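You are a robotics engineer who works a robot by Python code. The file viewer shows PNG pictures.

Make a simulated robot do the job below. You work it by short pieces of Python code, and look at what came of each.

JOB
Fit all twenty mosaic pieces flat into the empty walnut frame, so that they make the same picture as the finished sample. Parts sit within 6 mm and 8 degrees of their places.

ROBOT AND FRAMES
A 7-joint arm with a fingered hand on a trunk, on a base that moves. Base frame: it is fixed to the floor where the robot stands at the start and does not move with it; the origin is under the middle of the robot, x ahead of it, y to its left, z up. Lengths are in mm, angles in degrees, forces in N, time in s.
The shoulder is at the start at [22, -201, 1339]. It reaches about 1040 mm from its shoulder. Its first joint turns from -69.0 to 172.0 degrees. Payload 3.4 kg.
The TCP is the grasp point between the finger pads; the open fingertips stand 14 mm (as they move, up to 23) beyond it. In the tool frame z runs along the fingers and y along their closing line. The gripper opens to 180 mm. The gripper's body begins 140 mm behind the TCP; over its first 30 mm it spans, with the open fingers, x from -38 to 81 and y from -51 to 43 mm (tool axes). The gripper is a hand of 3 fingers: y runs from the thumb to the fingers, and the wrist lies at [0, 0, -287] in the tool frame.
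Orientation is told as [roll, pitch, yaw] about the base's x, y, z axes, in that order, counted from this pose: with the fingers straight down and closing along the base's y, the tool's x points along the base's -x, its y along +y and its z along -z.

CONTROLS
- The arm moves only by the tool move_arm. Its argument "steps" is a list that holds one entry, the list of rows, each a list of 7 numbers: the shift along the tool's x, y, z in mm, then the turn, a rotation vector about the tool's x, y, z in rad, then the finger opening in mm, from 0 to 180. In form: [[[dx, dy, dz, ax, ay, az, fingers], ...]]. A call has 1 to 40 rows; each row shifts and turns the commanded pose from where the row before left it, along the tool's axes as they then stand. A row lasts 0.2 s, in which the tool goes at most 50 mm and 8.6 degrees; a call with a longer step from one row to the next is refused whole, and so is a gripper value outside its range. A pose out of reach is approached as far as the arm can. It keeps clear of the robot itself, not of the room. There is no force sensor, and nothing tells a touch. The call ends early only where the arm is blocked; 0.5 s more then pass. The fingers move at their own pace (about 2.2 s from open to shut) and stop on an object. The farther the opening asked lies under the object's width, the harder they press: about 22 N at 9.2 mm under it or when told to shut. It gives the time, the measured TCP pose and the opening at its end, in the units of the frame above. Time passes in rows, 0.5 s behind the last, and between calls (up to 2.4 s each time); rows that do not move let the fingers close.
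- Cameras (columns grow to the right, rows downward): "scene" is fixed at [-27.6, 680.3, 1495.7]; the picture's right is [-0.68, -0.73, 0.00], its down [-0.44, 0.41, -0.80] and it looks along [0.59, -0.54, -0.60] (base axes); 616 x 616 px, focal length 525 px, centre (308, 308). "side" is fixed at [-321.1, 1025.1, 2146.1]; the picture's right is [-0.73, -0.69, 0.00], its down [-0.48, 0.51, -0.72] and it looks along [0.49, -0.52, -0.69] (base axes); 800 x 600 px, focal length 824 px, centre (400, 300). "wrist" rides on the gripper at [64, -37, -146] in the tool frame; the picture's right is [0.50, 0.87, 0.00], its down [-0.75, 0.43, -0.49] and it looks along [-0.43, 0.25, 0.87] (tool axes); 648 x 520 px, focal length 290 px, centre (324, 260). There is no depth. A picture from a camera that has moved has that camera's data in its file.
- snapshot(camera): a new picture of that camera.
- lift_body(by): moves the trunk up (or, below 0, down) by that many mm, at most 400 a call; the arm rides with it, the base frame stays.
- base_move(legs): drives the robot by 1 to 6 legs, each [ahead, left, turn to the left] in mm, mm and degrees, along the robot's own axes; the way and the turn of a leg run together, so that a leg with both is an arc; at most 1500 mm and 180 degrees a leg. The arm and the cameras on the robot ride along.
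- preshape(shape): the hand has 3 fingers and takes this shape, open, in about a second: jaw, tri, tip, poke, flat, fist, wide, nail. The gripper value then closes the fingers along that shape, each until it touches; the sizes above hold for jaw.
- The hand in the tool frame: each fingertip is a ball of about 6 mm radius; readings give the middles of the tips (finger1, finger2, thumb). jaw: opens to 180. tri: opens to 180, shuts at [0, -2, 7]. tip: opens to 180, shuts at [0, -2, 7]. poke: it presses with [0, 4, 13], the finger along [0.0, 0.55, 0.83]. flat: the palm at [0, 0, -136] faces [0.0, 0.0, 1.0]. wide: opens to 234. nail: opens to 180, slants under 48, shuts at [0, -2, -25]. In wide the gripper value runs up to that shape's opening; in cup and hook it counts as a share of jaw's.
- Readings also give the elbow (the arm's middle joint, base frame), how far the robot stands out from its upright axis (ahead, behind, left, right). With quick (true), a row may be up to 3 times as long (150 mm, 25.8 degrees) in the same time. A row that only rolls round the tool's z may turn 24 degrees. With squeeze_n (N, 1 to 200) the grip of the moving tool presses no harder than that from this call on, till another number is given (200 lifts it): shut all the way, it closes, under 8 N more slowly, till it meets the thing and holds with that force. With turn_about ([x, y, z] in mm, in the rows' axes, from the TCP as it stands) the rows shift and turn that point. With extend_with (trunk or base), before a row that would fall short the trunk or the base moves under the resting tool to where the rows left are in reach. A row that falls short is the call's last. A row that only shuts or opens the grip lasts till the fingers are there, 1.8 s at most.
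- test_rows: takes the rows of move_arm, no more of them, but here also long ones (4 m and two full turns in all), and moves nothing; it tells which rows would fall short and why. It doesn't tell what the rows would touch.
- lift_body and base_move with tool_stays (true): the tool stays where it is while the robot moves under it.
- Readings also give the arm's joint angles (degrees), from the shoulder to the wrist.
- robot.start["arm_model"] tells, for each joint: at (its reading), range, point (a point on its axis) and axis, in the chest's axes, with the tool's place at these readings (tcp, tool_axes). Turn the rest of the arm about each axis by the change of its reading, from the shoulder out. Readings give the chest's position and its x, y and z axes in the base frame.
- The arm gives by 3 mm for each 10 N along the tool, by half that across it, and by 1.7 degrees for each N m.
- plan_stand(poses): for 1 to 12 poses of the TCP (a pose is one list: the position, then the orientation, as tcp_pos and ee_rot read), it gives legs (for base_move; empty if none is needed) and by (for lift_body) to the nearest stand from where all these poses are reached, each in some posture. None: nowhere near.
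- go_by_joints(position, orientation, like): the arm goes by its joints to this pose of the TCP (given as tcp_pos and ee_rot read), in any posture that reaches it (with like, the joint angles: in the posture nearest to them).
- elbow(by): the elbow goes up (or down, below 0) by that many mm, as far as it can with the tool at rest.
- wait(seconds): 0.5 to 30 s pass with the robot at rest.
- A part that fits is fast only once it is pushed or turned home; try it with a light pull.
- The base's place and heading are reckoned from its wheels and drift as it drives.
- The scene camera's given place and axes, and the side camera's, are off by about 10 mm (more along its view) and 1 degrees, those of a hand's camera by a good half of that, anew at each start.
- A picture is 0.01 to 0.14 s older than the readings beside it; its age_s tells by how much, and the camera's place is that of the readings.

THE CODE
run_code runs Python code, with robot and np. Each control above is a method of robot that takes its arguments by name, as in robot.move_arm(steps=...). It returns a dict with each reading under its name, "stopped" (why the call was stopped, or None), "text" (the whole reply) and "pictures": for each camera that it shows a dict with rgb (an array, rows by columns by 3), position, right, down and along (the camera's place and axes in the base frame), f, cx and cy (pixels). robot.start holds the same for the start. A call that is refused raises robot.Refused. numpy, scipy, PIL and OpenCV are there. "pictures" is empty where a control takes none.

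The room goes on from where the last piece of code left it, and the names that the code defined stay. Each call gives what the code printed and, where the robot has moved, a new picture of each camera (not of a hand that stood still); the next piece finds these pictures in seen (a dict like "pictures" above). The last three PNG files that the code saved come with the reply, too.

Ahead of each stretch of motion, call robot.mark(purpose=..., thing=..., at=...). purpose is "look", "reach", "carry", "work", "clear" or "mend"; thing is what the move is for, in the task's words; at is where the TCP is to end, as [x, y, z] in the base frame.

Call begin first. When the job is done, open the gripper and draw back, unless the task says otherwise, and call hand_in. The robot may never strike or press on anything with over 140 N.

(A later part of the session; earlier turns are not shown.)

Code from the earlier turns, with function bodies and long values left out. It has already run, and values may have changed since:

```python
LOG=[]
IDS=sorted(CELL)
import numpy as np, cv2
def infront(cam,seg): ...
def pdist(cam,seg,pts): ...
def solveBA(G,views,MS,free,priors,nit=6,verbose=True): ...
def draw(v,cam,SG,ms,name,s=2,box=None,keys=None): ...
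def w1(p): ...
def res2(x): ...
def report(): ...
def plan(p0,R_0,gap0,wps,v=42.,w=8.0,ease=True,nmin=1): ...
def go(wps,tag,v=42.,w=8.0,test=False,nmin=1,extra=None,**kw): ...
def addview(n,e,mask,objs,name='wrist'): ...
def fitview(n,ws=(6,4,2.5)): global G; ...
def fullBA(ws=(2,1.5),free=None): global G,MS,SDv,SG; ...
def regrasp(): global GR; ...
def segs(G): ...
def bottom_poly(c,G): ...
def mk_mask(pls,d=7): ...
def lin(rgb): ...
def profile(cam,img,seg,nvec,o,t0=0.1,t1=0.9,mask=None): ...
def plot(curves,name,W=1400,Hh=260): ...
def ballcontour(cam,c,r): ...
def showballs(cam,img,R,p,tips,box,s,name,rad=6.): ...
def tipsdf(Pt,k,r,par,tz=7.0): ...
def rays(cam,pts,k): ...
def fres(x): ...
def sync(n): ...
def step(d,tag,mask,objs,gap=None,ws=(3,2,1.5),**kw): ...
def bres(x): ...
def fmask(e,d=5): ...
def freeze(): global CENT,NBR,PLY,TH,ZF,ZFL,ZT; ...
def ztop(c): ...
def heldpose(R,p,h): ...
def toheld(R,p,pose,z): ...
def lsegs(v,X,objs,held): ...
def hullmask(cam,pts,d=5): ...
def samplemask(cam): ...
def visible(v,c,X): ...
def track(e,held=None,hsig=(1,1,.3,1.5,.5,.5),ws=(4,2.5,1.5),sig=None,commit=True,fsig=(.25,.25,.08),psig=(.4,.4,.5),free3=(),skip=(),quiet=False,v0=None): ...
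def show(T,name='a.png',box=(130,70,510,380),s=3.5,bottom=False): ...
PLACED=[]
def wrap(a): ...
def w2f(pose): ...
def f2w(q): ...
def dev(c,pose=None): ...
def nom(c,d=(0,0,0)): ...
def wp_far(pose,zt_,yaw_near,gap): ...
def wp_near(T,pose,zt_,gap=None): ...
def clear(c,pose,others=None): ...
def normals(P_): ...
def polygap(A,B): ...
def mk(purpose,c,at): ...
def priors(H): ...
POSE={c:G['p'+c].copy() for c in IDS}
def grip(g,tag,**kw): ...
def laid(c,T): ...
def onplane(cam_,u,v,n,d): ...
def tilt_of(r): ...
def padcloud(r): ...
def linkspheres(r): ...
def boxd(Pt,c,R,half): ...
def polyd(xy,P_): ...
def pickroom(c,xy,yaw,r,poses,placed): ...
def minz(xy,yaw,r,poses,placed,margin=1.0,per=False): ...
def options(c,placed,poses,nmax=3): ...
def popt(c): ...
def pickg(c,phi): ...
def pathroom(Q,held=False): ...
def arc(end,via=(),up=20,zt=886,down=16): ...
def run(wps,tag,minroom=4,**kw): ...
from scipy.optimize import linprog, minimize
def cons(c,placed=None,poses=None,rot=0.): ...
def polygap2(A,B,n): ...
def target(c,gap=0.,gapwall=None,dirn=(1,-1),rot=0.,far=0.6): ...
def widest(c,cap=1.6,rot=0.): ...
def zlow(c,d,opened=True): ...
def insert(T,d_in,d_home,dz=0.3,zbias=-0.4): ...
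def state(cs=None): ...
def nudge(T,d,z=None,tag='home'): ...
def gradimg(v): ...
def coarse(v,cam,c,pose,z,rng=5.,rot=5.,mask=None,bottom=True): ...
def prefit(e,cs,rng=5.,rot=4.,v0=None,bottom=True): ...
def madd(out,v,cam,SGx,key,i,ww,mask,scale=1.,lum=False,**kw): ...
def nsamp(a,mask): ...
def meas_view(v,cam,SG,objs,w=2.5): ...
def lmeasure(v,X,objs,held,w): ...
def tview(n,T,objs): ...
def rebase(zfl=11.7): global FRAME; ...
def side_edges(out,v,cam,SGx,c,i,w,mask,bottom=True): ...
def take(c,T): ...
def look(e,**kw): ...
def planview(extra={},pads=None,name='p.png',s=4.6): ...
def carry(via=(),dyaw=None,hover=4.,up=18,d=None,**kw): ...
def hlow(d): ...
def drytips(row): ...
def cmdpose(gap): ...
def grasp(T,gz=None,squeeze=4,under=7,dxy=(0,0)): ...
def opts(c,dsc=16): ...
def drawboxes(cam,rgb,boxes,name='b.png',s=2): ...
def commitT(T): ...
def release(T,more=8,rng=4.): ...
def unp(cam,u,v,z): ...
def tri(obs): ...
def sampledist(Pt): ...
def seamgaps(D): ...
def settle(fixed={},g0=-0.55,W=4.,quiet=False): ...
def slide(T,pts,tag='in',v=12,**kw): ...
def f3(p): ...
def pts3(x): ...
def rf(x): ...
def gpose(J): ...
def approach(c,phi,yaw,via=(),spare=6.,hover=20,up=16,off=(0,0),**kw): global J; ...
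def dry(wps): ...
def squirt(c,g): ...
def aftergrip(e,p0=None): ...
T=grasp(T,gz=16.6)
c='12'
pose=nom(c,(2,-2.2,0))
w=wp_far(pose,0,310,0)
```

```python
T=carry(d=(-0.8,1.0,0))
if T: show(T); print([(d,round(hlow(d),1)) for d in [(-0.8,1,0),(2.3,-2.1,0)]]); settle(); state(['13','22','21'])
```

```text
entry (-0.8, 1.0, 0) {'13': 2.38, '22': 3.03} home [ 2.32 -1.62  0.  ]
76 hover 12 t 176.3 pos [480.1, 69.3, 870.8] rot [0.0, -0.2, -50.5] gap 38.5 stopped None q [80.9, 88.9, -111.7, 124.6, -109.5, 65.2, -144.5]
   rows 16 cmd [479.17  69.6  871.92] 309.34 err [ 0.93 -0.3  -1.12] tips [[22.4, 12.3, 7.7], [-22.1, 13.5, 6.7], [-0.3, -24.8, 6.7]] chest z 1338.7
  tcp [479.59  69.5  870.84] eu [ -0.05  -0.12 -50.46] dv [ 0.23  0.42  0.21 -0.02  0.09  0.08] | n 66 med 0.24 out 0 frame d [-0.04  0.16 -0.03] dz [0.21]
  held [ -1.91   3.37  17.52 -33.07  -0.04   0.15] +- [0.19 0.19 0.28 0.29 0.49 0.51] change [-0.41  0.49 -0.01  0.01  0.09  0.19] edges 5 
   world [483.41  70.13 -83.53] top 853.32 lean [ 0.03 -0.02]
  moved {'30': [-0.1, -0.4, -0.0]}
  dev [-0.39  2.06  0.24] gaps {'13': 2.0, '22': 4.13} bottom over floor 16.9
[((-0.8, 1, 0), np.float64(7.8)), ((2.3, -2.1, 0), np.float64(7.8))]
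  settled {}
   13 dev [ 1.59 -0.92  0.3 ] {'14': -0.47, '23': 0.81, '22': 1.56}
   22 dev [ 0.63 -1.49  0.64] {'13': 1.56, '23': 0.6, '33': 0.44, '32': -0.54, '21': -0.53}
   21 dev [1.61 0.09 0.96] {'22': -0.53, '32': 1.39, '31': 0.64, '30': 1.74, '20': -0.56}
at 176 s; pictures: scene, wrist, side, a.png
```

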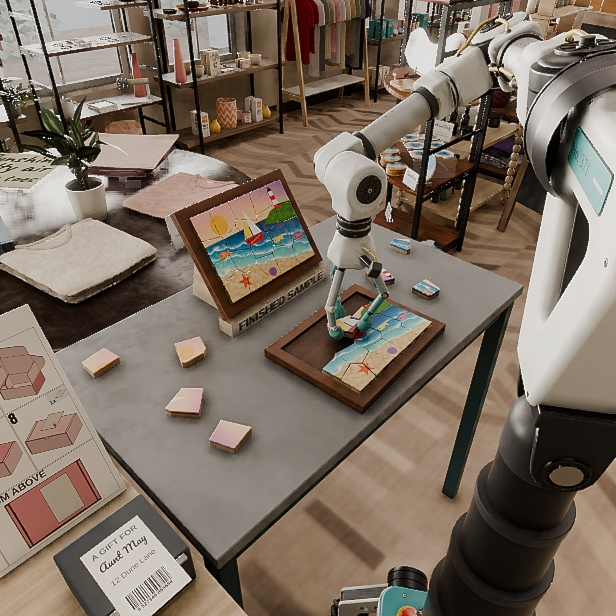

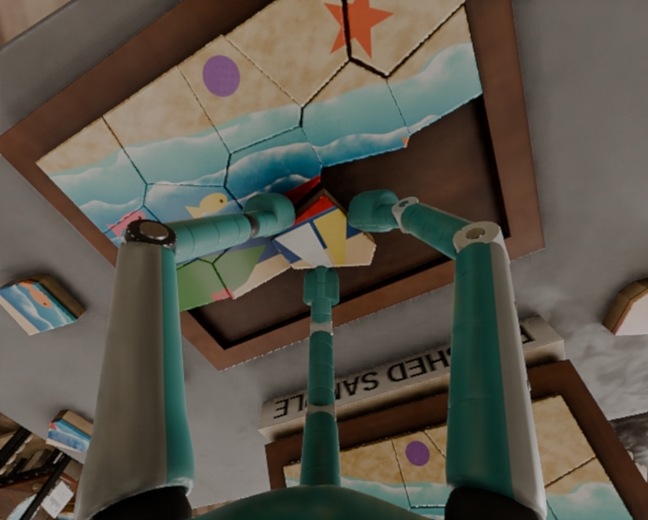

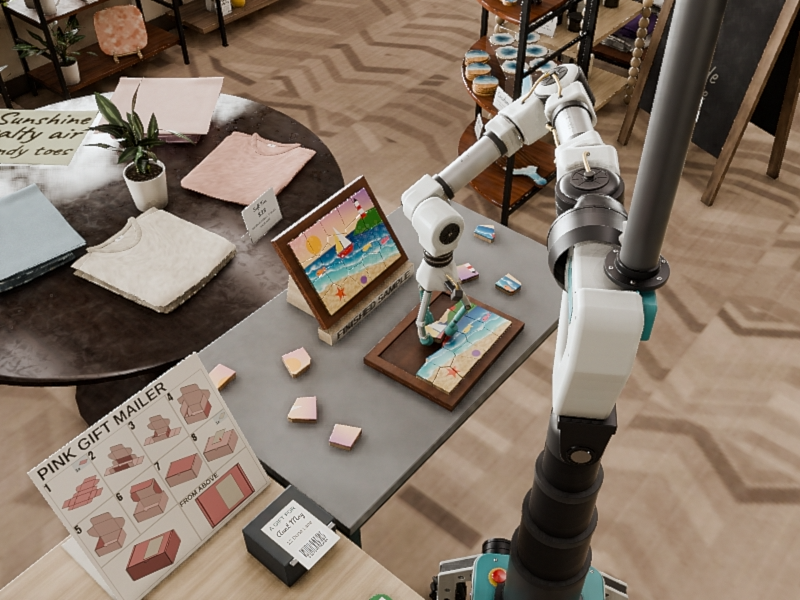

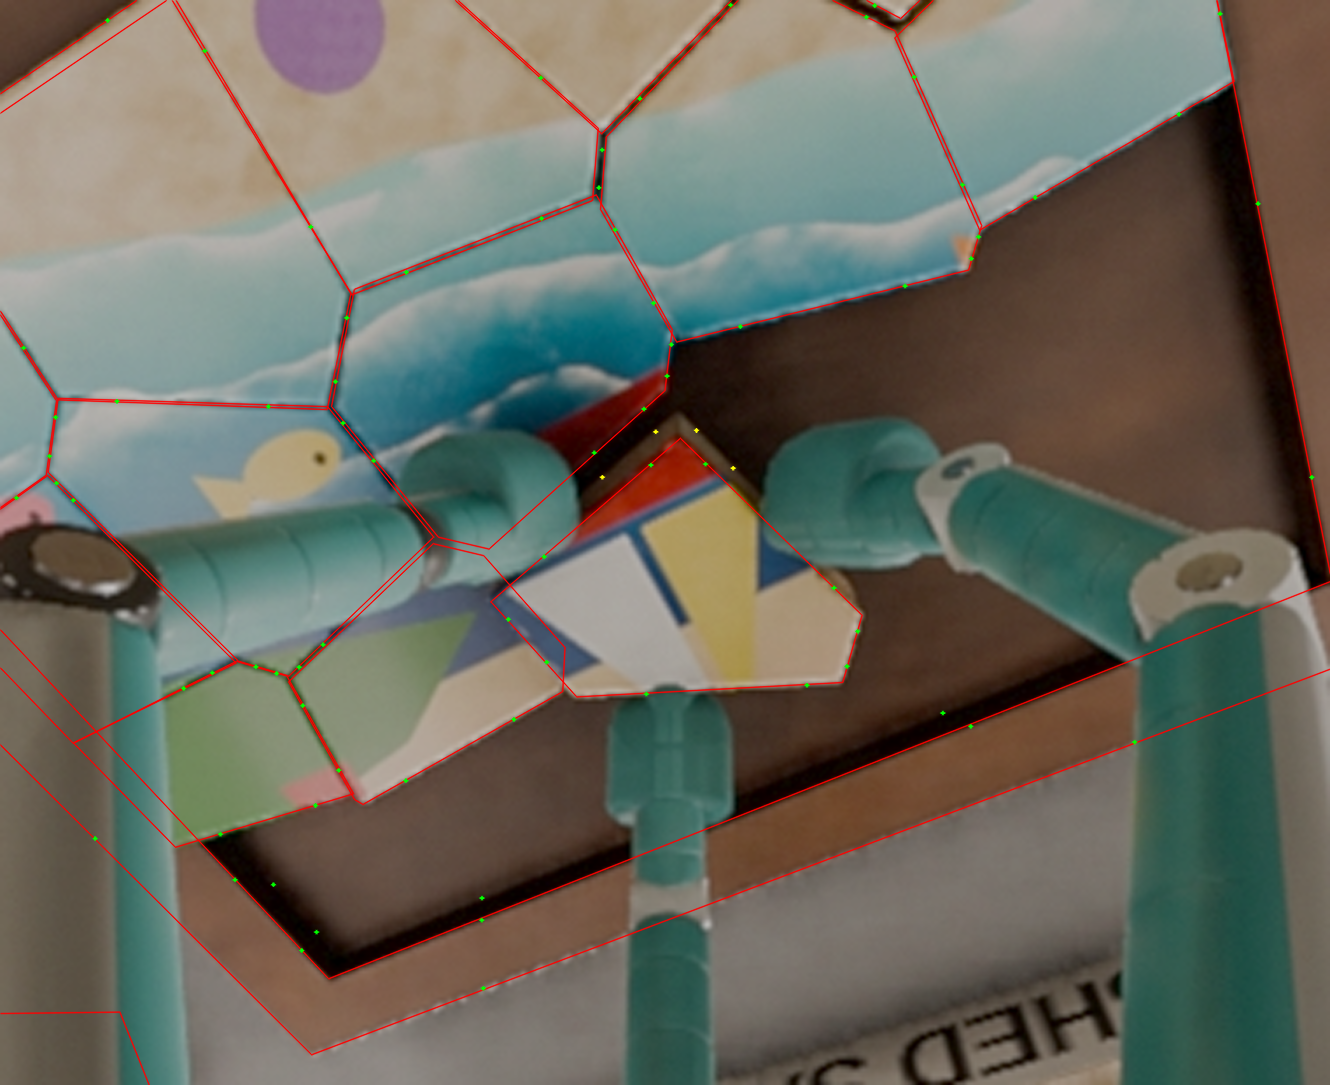

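```python
T=slide(T,[((-0.4,1.7,0),8.7),((2.4,-2.5,0),8.7)]); show(T); state(['13','22','21'])
```

```text
77 in 12 t 177.3 pos [475.8, 66.4, 864.0] rot [0.1, -0.1, -51.0] gap 38.3 stopped None q [79.9, 88.9, -112.1, 124.7, -110.6, 64.1, -143.4]
   rows 3 tips [[22.4, 12.3, 7.7], [-22.4, 14.5, 6.5], [-0.1, -24.0, 7.8]]
  settled {}
  tcp [475.23  66.96 863.58] eu [ -0.02  -0.08 -50.97] dv [-0.29  0.29 -0.15 -0.06  0.06  0.02] | n 59 med 0.24 out 0 frame d [-0.01  0.08 -0.01] dz [0.21]
  held [ -1.97   3.99  17.52 -32.48  -0.27  -0.02] +- [0.19 0.2  0.28 0.29 0.5  0.51] change [-0.05  0.62 -0.01  0.58 -0.18 -0.07] edges 5 
   world [479.58  67.92 -83.45] top 846.06 lean [-0.25 -0.08]
  moved {'22': [0.0, -0.5, -0.0], '32': [-0.0, -0.1, -0.5]}
  dev [ 1.46 -1.98  0.32] gaps {'13': 0.9, '22': -0.09} bottom over floor 9.6
  settled {}
   13 dev [ 1.67 -0.88  0.28] {'14': -0.54, '23': 0.78, '22': 1.28}
   22 dev [ 1.2  -1.48  0.51] {'13': 1.28, '23': 0.18, '33': 0.15, '32': -0.55, '21': -0.01}
   21 dev [1.63 0.09 0.9 ] {'22': -0.01, '32': 1.56, '31': 0.68, '30': 1.62, '20': -0.54}
at 177 s; pictures: scene, wrist, side, a.png
```

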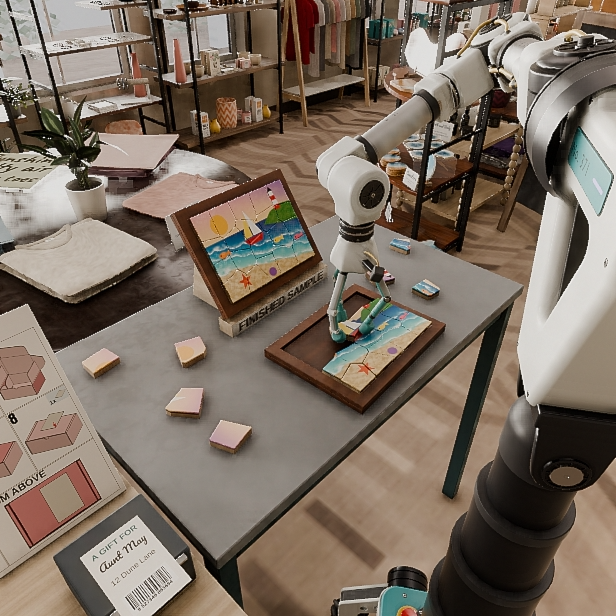

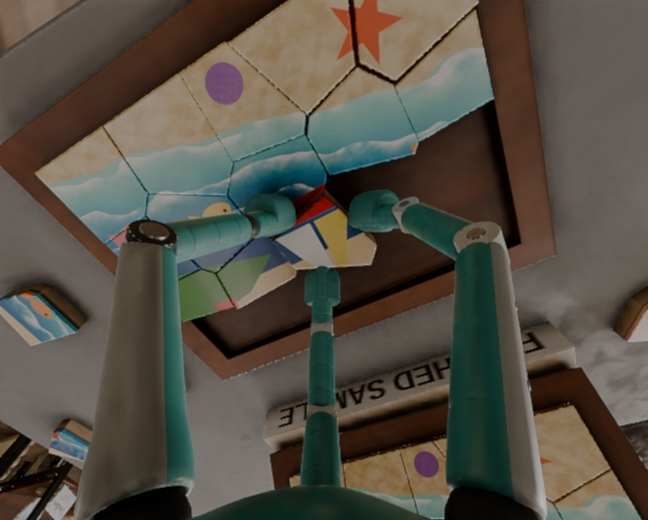

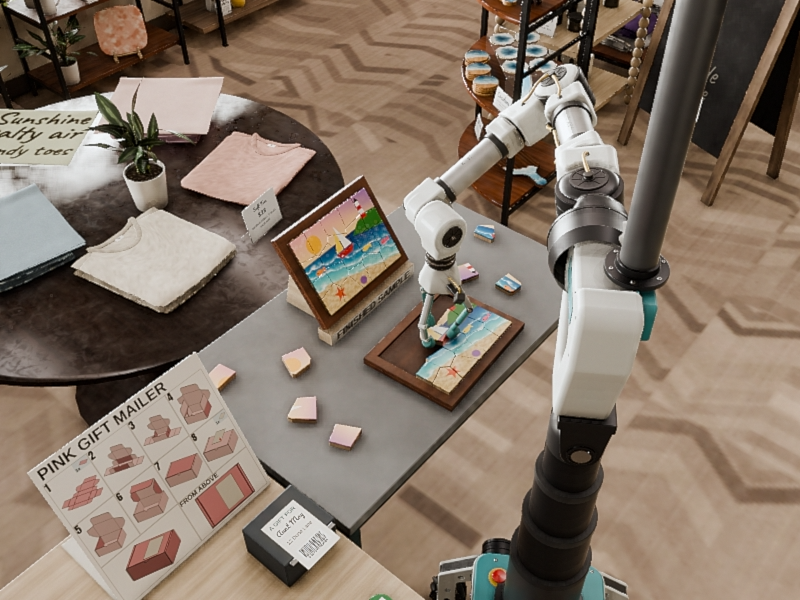

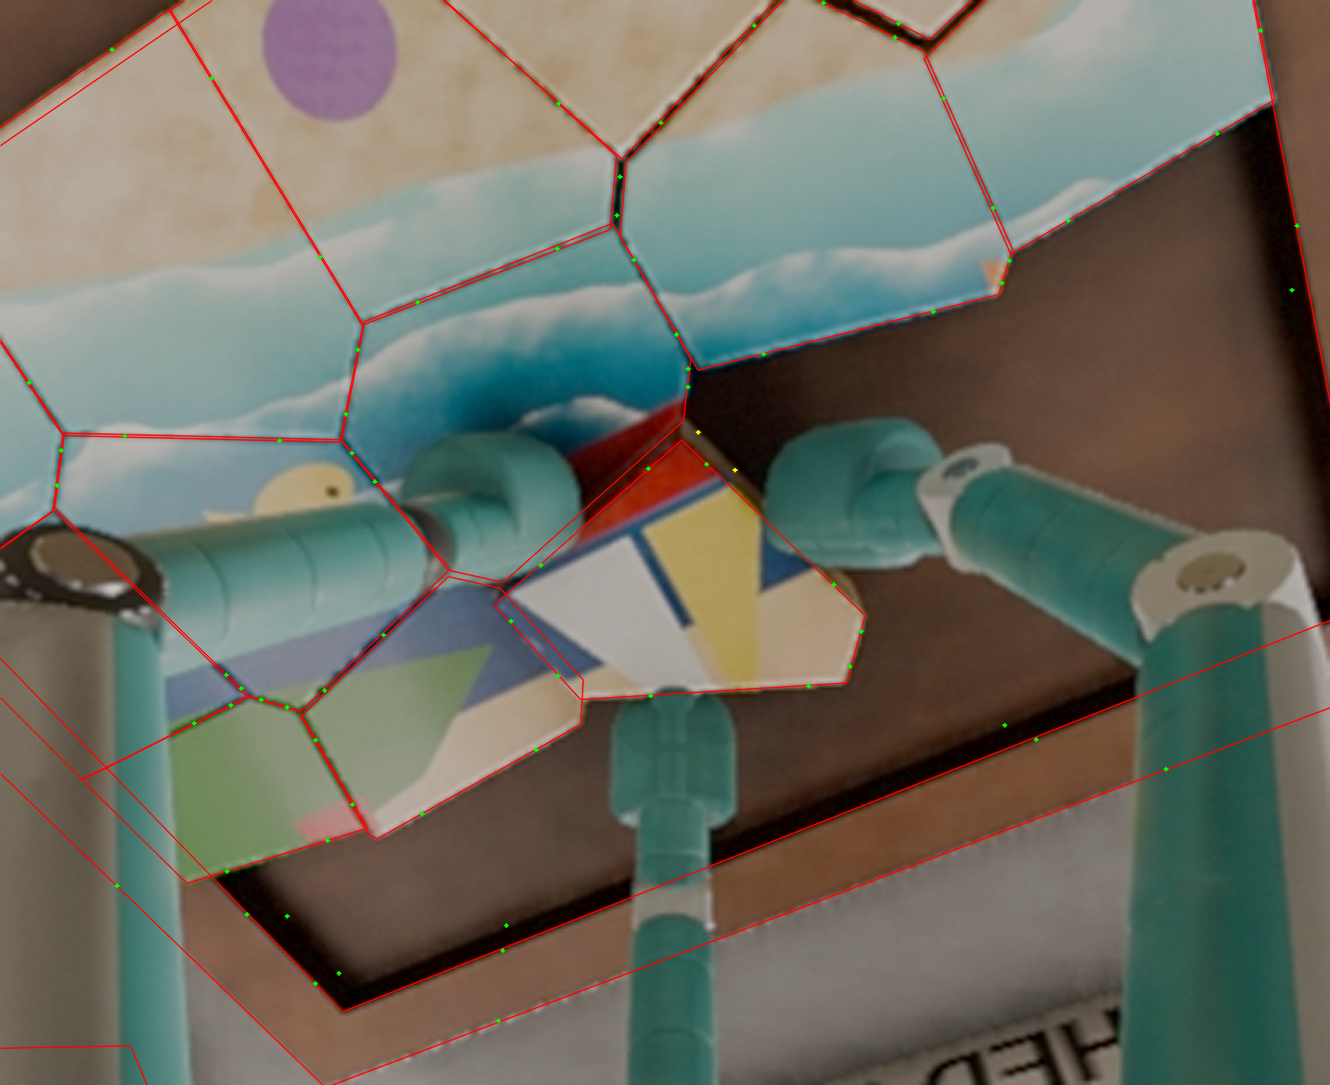

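```python
T=release(T); settle(); show(T); opts('11',22); print([(p,np.round(squirt('11',pickg('11',p)),2)) for p in (2,)])
```

```text
78 open 12 t 178.4 pos [474.3, 64.0, 863.0] rot [0.1, -0.1, -51.0] gap 46.5 stopped None q [79.9, 88.9, -112.1, 124.7, -110.6, 64.1, -143.4]
   tips [[25.8, 15.1, 6.5], [-26.6, 15.3, 7.8], [-0.3, -29.6, 6.7]]
  coarse 12 [1.2 1.6 2. ]
  tcp [474.63  66.57 863.58] eu [ -0.07  -0.05 -50.99] dv [ 0.19  1.32  0.33 -0.05  0.09  0.02] | n 59 med 0.25 out 0 frame d [ 0.06  0.05 -0.02] dz [0.21]
  moved {'12': [-0.6, -0.5, -1.1]}
   12 dev [ 0.5  -1.3   1.22] {'13': 1.33, '22': 0.93}
  settled {}
phi   2 r 28.0 mg 13.0 off [16. 16. 14.] sc 19 drop [-4.8  9.1  9.1] | 53->128 (thumb 122) room 163 sample; 173->248 (thumb 242) room 163 sample; 293->368 (thumb 2) room 163 sample; 
phi   6 r 27.9 mg 10.8 off [12. 20. 10.] sc 22 drop [-4.8  9.1  9.1] | 57->132 (thumb 126) room 163 sample; 177->252 (thumb 246) room 163 sample; 297->372 (thumb 6) room 163 sample; 
phi 118 r 28.2 mg 14.6 off [12. 18. 20.] sc 25 drop [-4.8  9.1  9.1] | 49->124 (thumb 118) room 162 sample; 169->244 (thumb 238) room 162 sample; 289->364 (thumb 358) room 162 sample; 
phi  10 r 28.0 mg 8.5 off [ 8. 24.  6.] sc 27 drop [-4.8  9.1  9.1] | 61->136 (thumb 130) room 164 sample; 181->256 (thumb 250) room 164 sample; 301->376 (thumb 10) room 164 sample; 
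phi 114 r 28.6 mg 13.4 off [ 8. 22. 24.] sc 30 drop [-4.8  9.1  9.1] | 45->120 (thumb 114) room 162 sample; 165->240 (thumb 234) room 162 sample; 285->360 (thumb 354) room 162 sample; 
phi 110 r 29.1 mg 10.7 off [ 4. 26. 28.] sc 35 drop [-4.8  9.1  9.1] | 41->116 (thumb 110) room 163 sample; 161->236 (thumb 230) room 163 sample; 281->356 (thumb 350) room 163 sample; 
phi  14 r 28.2 mg 6.2 off [ 4. 28.  2.] sc 38 drop [-4.8  9.1  9.1] | 65->140 (thumb 134) room 165 sample; 185->260 (thumb 254) room 165 sample; 305->380 (thumb 14) room 165 sample; 
[(2, array([-0.42, -0.3 ]))]
at 178 s; pictures: scene, wrist, side, a.png
```

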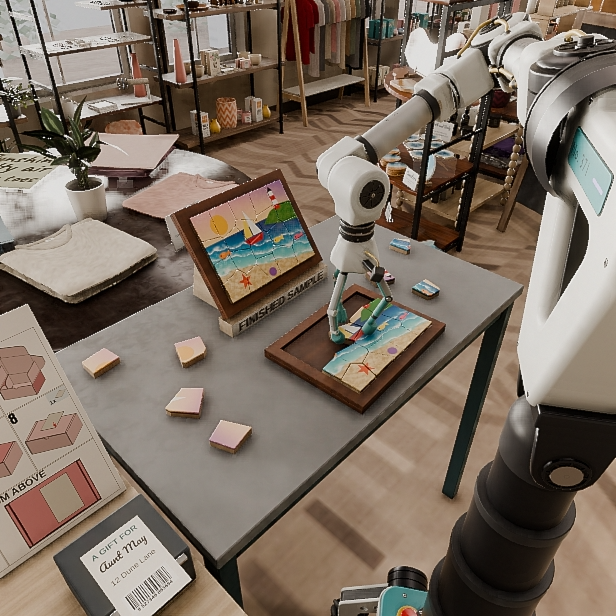

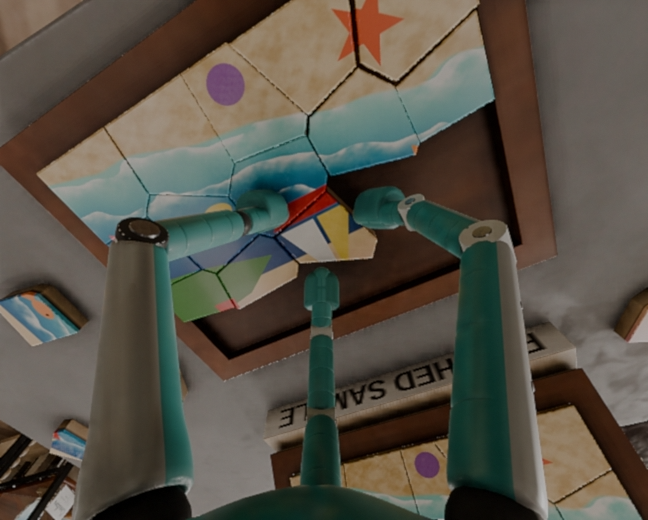

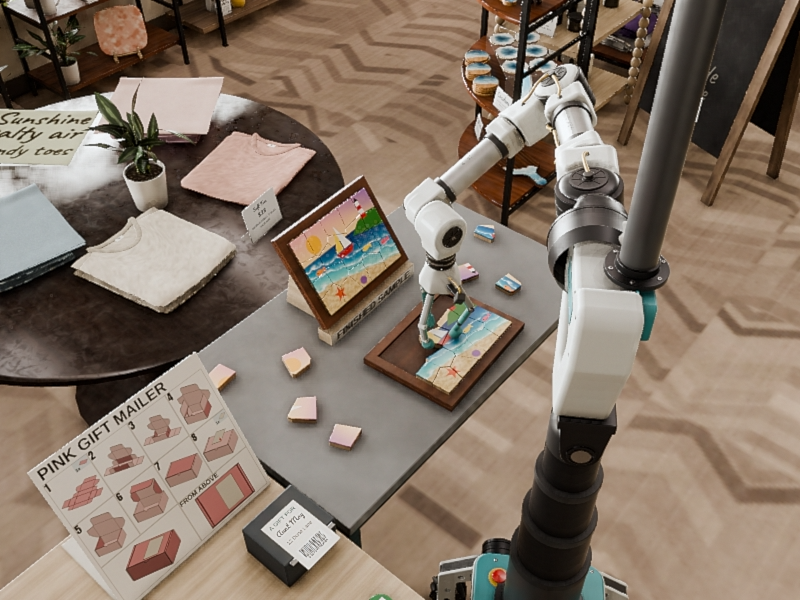

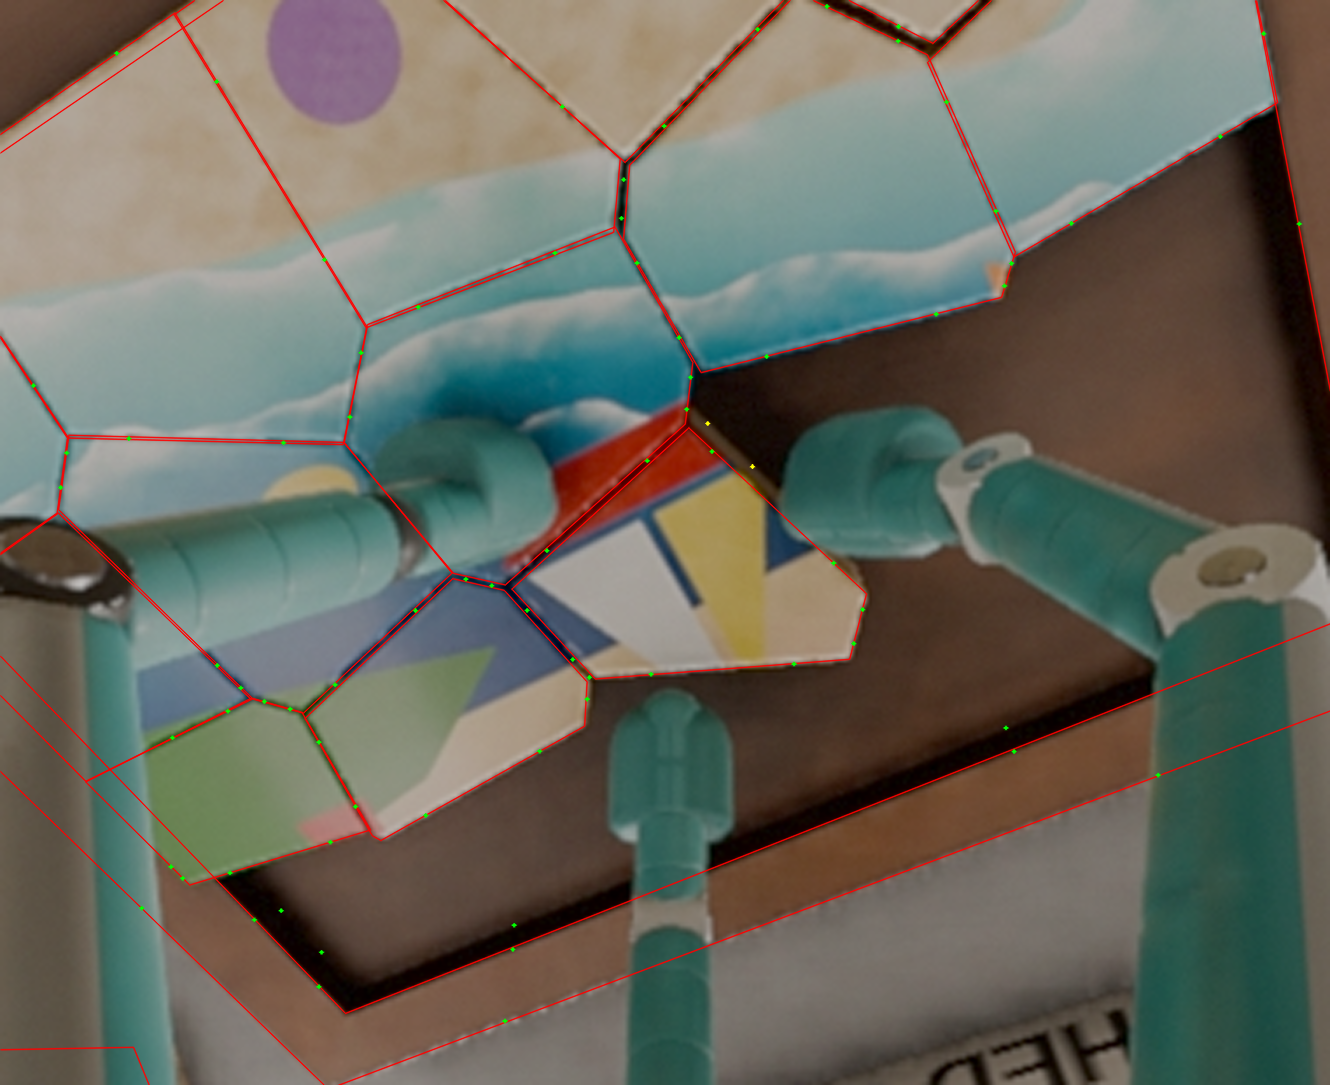

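```python
T=approach('11',2,173,spare=6)
if T: show(T); print(LOG[-1]['elbow'])
```

```text
room (np.float64(162.54844715717715), 'sample') yaw 173.24323386811216 open 56.016989965442704
79 above 11 t 183.0 pos [633.6, -306.5, 861.2] rot [0.0, 0.1, 173.2] gap 55.4 stopped None q [78.7, 107.0, -115.4, 71.8, -73.5, 56.6, -89.2]
   rows 20 cmd [ 632.51 -305.2   860.96] 173.24 err [ 1.09 -1.3   0.24] tips [[29.5, 17.0, 7.3], [-30.0, 16.9, 7.8], [0.1, -34.2, 5.7]] chest z 1336.9
  coarse 11 [-0.4 -0.4  1. ]
  tcp [ 632.42 -307.11  861.1 ] eu [ -0.08   0.04 173.26] dv [-0.6  -0.98 -0.04 -0.    0.01  0.06] | n 10 med 0.25 out 0 frame d [-0.    0.03 -0.  ] dz [0.]
  moved {'11': [0.1, -0.1, -1.0]}
[323.7, -303.5, 1343.0]
at 183 s; pictures: scene, wrist, side, a.png
```

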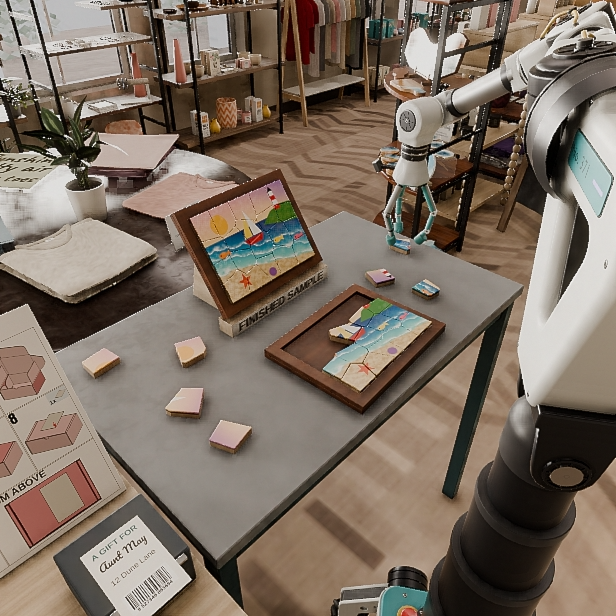

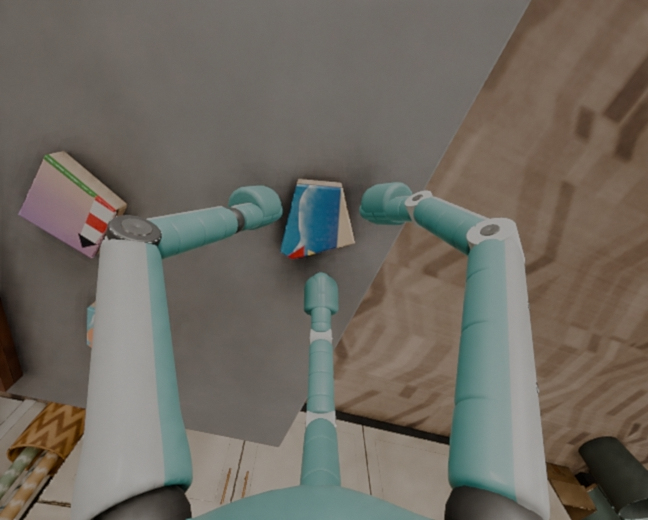

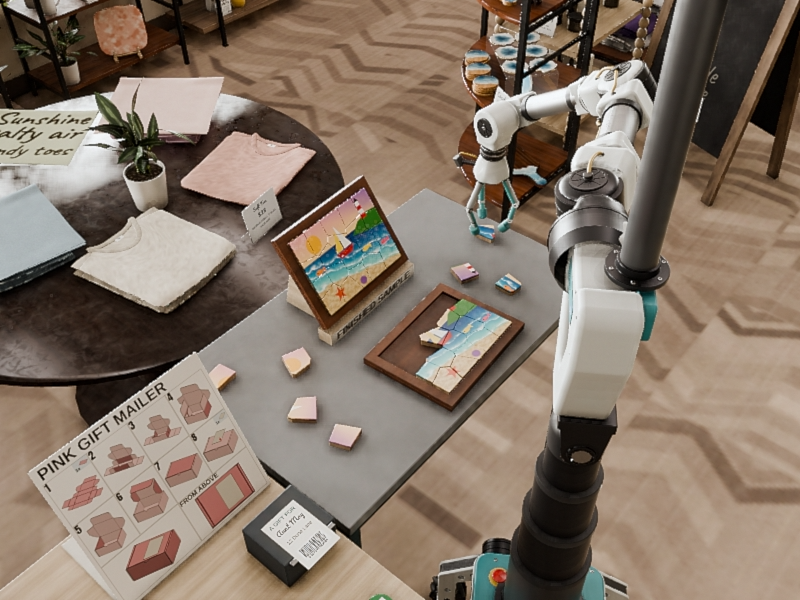

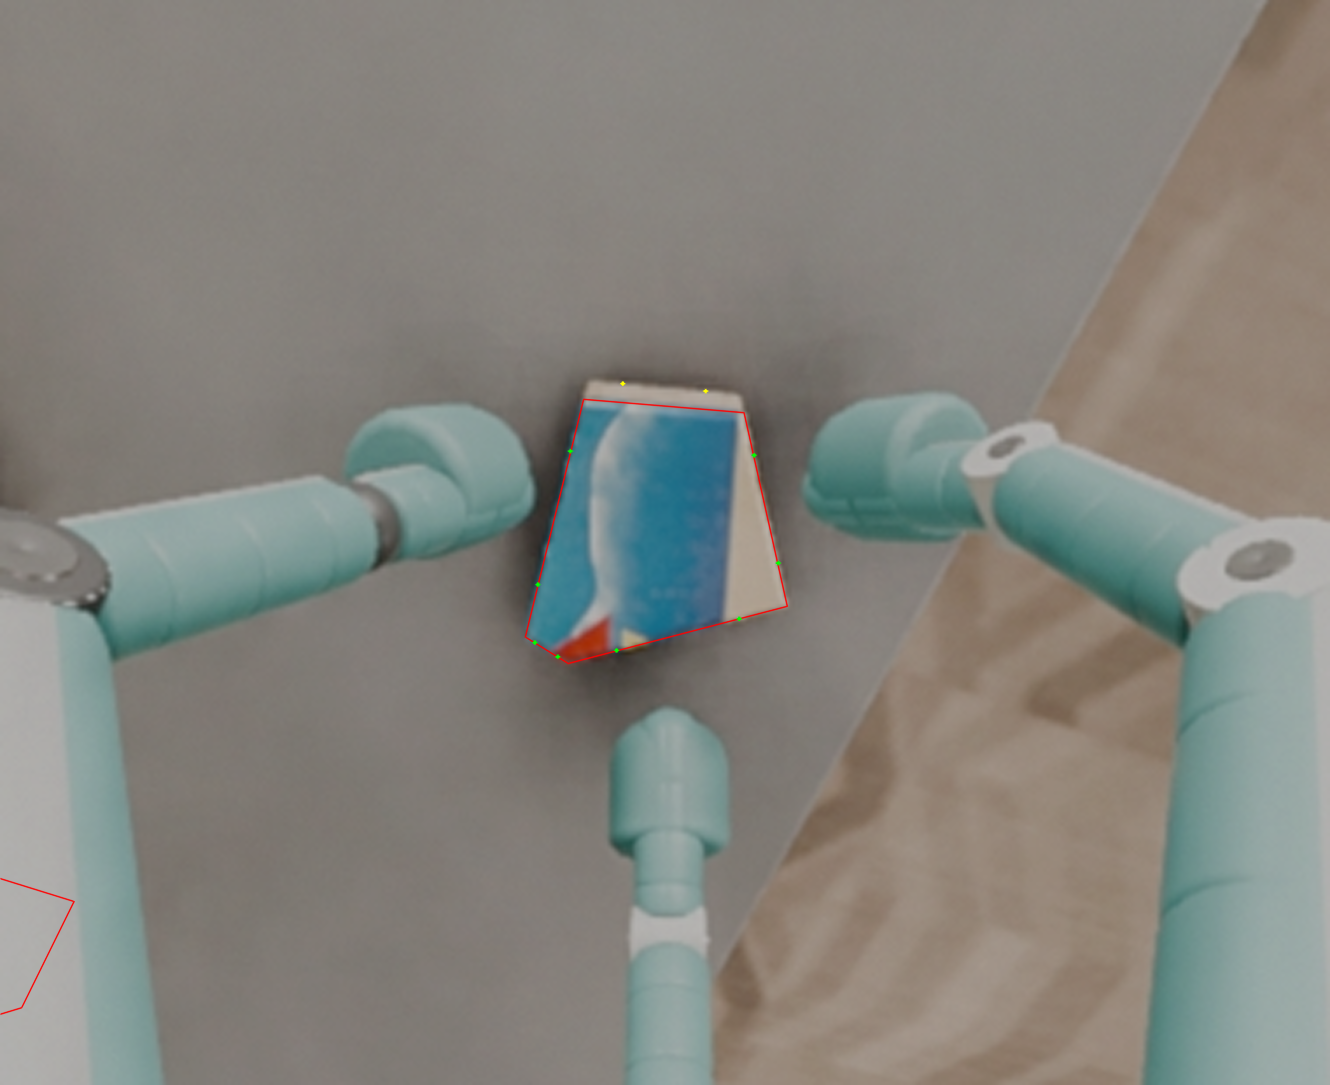

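```python
T=grasp(T,gz=16.6);show(T,box=(245,160,395,305),s=6,bottom=True)
c='11';print(cons(c));print(widest(c),target(c,-.4,1.));pose=nom(c,(2.8,-2.2,0));w=wp_far(pose,0,248,0);print(w)
planview({c:pose},(np.array(w[:2]),w[3],J['g']['r']-2.8))
```

```text
80 grip 11 t 185.9 pos [632.0, -303.3, 841.0] rot [0.0, 0.0, 173.2] gap 40.0 stopped None q [78.4, 105.1, -118.9, 70.9, -71.3, 53.4, -89.5]
   rows 6 cmd [ 632.27 -303.77  841.18] 173.24 err [-0.27  0.47 -0.18] tips [[22.4, 12.5, 6.6], [-21.9, 13.4, 7.0], [0.3, -25.3, 7.2]] chest z 1336.8
  coarse 11 [-0.8  2.4 -1. ]
  free fit z,tilt [ 0.05  0.96 -1.29] +- [1.3  1.38 1.28]
  tcp [ 631.62 -303.31  840.82] eu [ -0.02  -0.01 173.21] dv [ 0.24 -0.03  0.07  0.01  0.    0.02] | n 16 med 0.39 out 0 frame d [ 0.01 -0.07  0.01] dz [0.]
  moved {}
held [-1.89 -1.14 16.06 27.28 -0.02  0.01]
  grip centre in tool [-0.33 -0.04 16.06] width 44.0 read 40.0 edges 5
[('12', array([0.95, 0.31]), np.float64(0.08134359518200895)), ('22', array([ 0.83, -0.56]), np.float64(2.7194442077904615)), ('21', array([-0.24, -0.97]), np.float64(-0.14313753988267663))]
(array([-2.4,  2.4,  0. ]), np.float64(1.6)) [ 0.65 -0.43  0.  ]
(np.float64(467.0706960842236), np.float64(107.88569098186774), np.float64(16.061241000705277), np.float64(248.9304538852254), 0)
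at 186 s; pictures: scene, wrist, side, a.png, p.png
```

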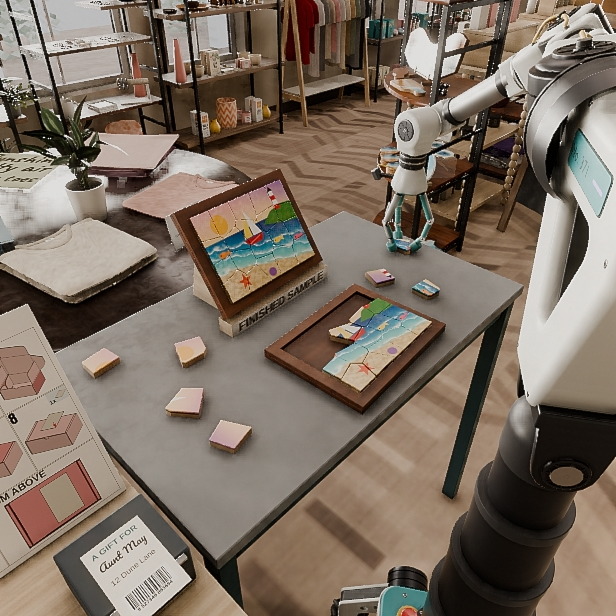

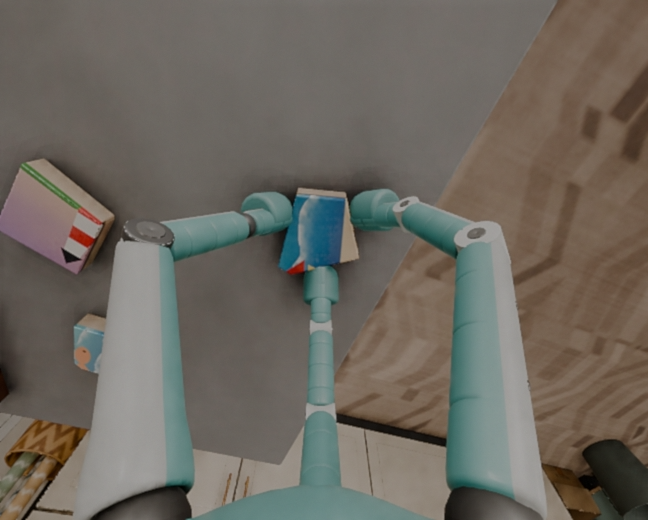

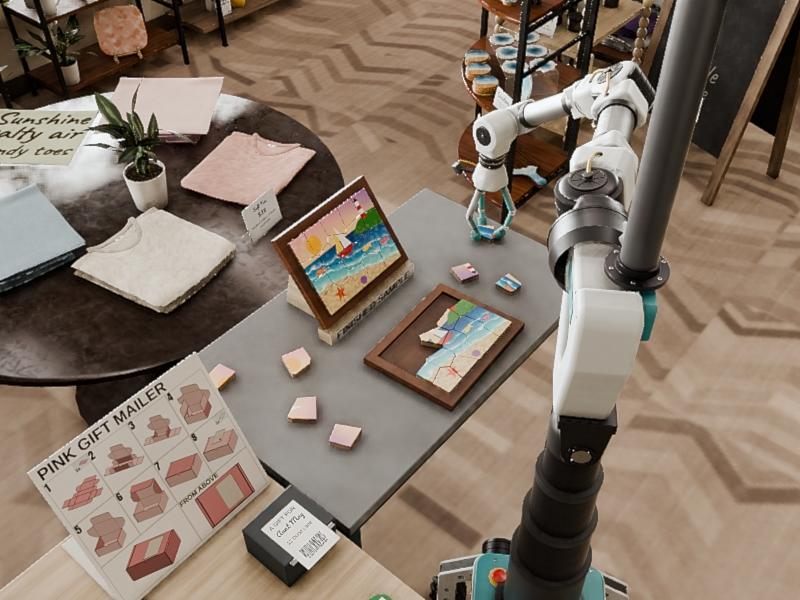

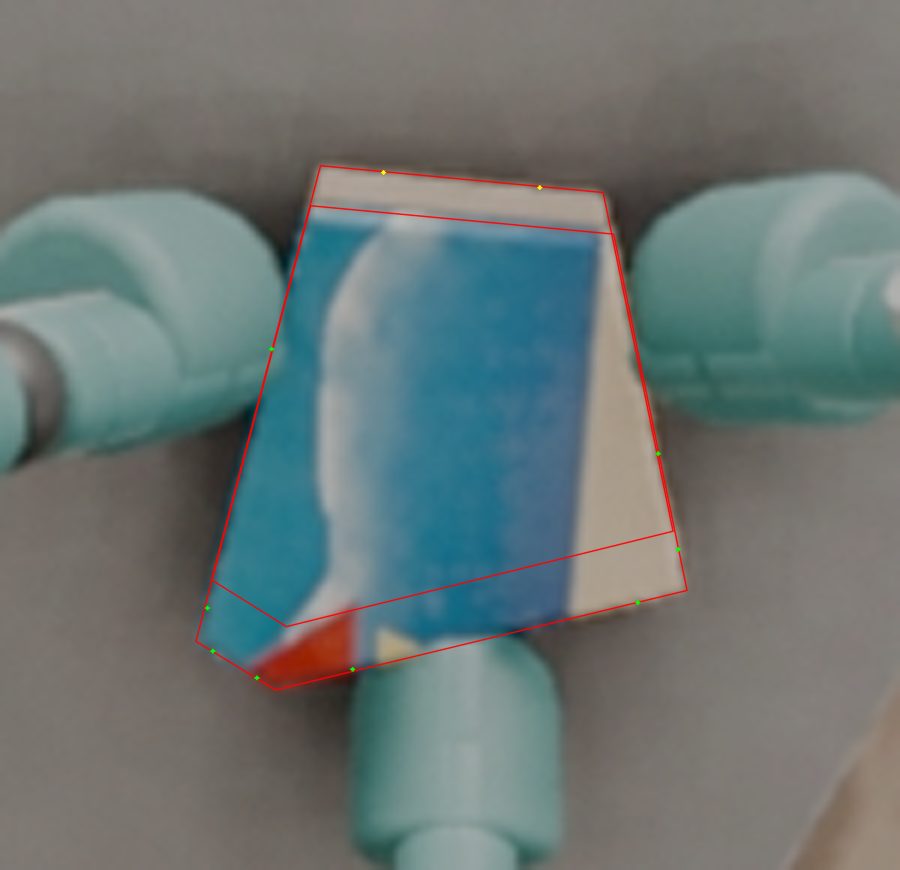

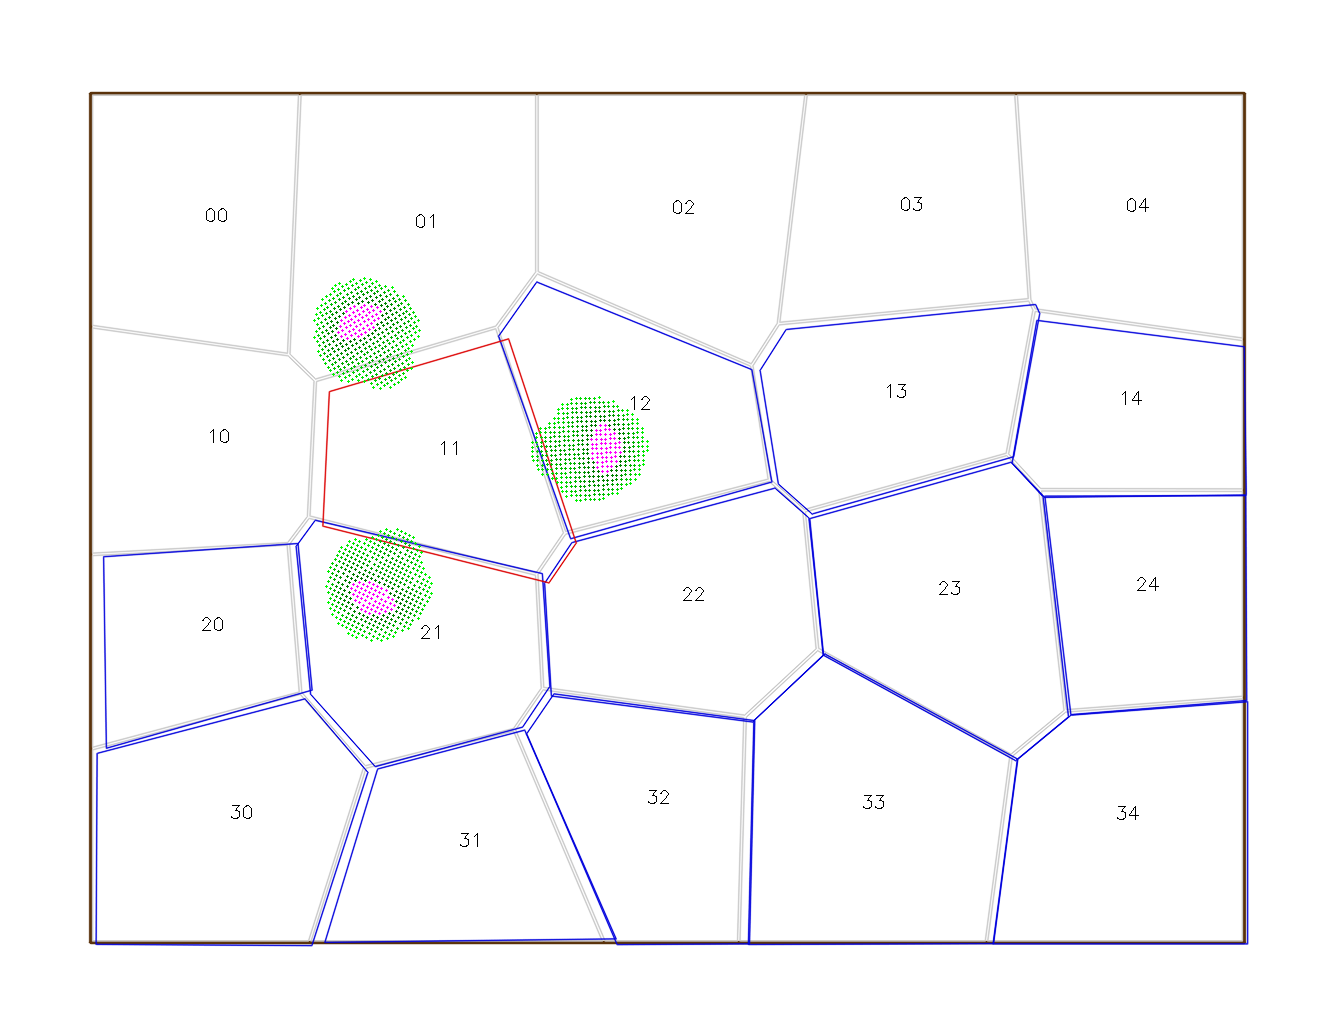

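```python
lib=r'''
def packed(g0=-0.45,wx=1.,wy=1.,rot=0.3):
    z={c:np.zeros(3) for c in IDS};g,_=seamgaps(z);A=[]
    for c in IDS:
        for k in range(3): z[c][k]=.01;A.append((seamgaps(z)[0]-g)/.01);z[c][k]=0
    r=linprog(np.tile([-wx,wy,0],20),A_ub=-np.array(A).T,b_ub=g-g0,bounds=[(-9,9),(-9,9),(-rot,rot)]*20);return dict(zip(IDS,r.x.reshape(-1,3)))
'''
open('lib13.py','a').write(lib);exec(lib)
PK=packed(wx=.3);print({c:np.round(d[:2],1).tolist() for c,d in PK.items()})
T=carry(d=(-2.6,2.6,0))
if T: show(T); print([(d,round(hlow(d),1)) for d in [(-2.6,2.6,0),(2.8,-2.2,0)]]); settle(); state(['12','22','21'])
```

```text
{'00': [4.4, -5.2], '01': [3.4, -4.0], '02': [2.6, -3.7], '03': [2.1, -3.7], '04': [1.1, -3.1], '10': [3.3, -4.0], '11': [2.9, -3.1], '12': [3.0, -2.8], '13': [2.0, -2.7], '14': [1.1, -2.7], '20': [-1.1, -3.3], '21': [3.5, -2.1], '22': [2.5, -1.9], '23': [1.6, -1.8], '24': [1.1, -1.9], '30': [3.7, -0.9], '31': [4.2, -0.9], '32': [3.1, -0.9], '33': [2.1, -0.9], '34': [1.1, -0.9]}
entry (-2.6, 2.6, 0) {'12': 1.73, '22': 6.33, '21': 1.8} home [ 0.5  -0.29  0.  ]
81 hover 11 t 190.0 pos [471.4, 113.1, 869.4] rot [-0.2, -0.1, -111.4] gap 40.1 stopped None q [72.6, 81.6, -102.0, 124.8, -110.2, 67.9, -76.3]
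   rows 15 cmd [471.26 113.77 870.45] 248.93 err [ 0.14 -0.67 -1.05] tips [[23.4, 12.3, 8.0], [-22.5, 12.5, 6.8], [-0.6, -27.1, 6.7]] chest z 1338.1
  tcp [471.28 114.51 870.34] eu [  -0.23    0.   -111.34] dv [ 0.44  0.9   0.11  0.06 -0.02 -0.01] | n 57 med 0.29 out 0 frame d [0.05 0.04 0.01] dz [0.3]
  held [-1.35 -1.51 16.19 28.55 -0.36  0.61] +- [0.22 0.2  0.28 0.25 0.55 0.53] change [ 0.53 -0.37  0.13  1.27 -0.34  0.6 ] edges 4 
   world [469.32 113.83 -82.79] top 854.16 lean [-0.34 -0.52]
  moved {}
  dev [-3.98  2.5   0.99] gaps {'12': 3.3, '22': 7.45, '21': 1.77} bottom over floor 17.7
[((-2.6, 2.6, 0), np.float64(9.1)), ((2.8, -2.2, 0), np.float64(9.1))]
  settled {}
   12 dev [ 0.52 -1.57  1.18] {'13': 1.29, '22': 0.67}
   22 dev [ 1.59 -1.68  0.35] {'12': 0.67, '13': 0.95, '23': -0.03, '33': -0.06, '32': -0.55, '21': 0.19}
   21 dev [ 1.82 -0.13  0.75] {'22': 0.19, '32': 1.47, '31': 0.47, '30': 1.53, '20': -0.39}
at 190 s; pictures: scene, wrist, side, a.png
```

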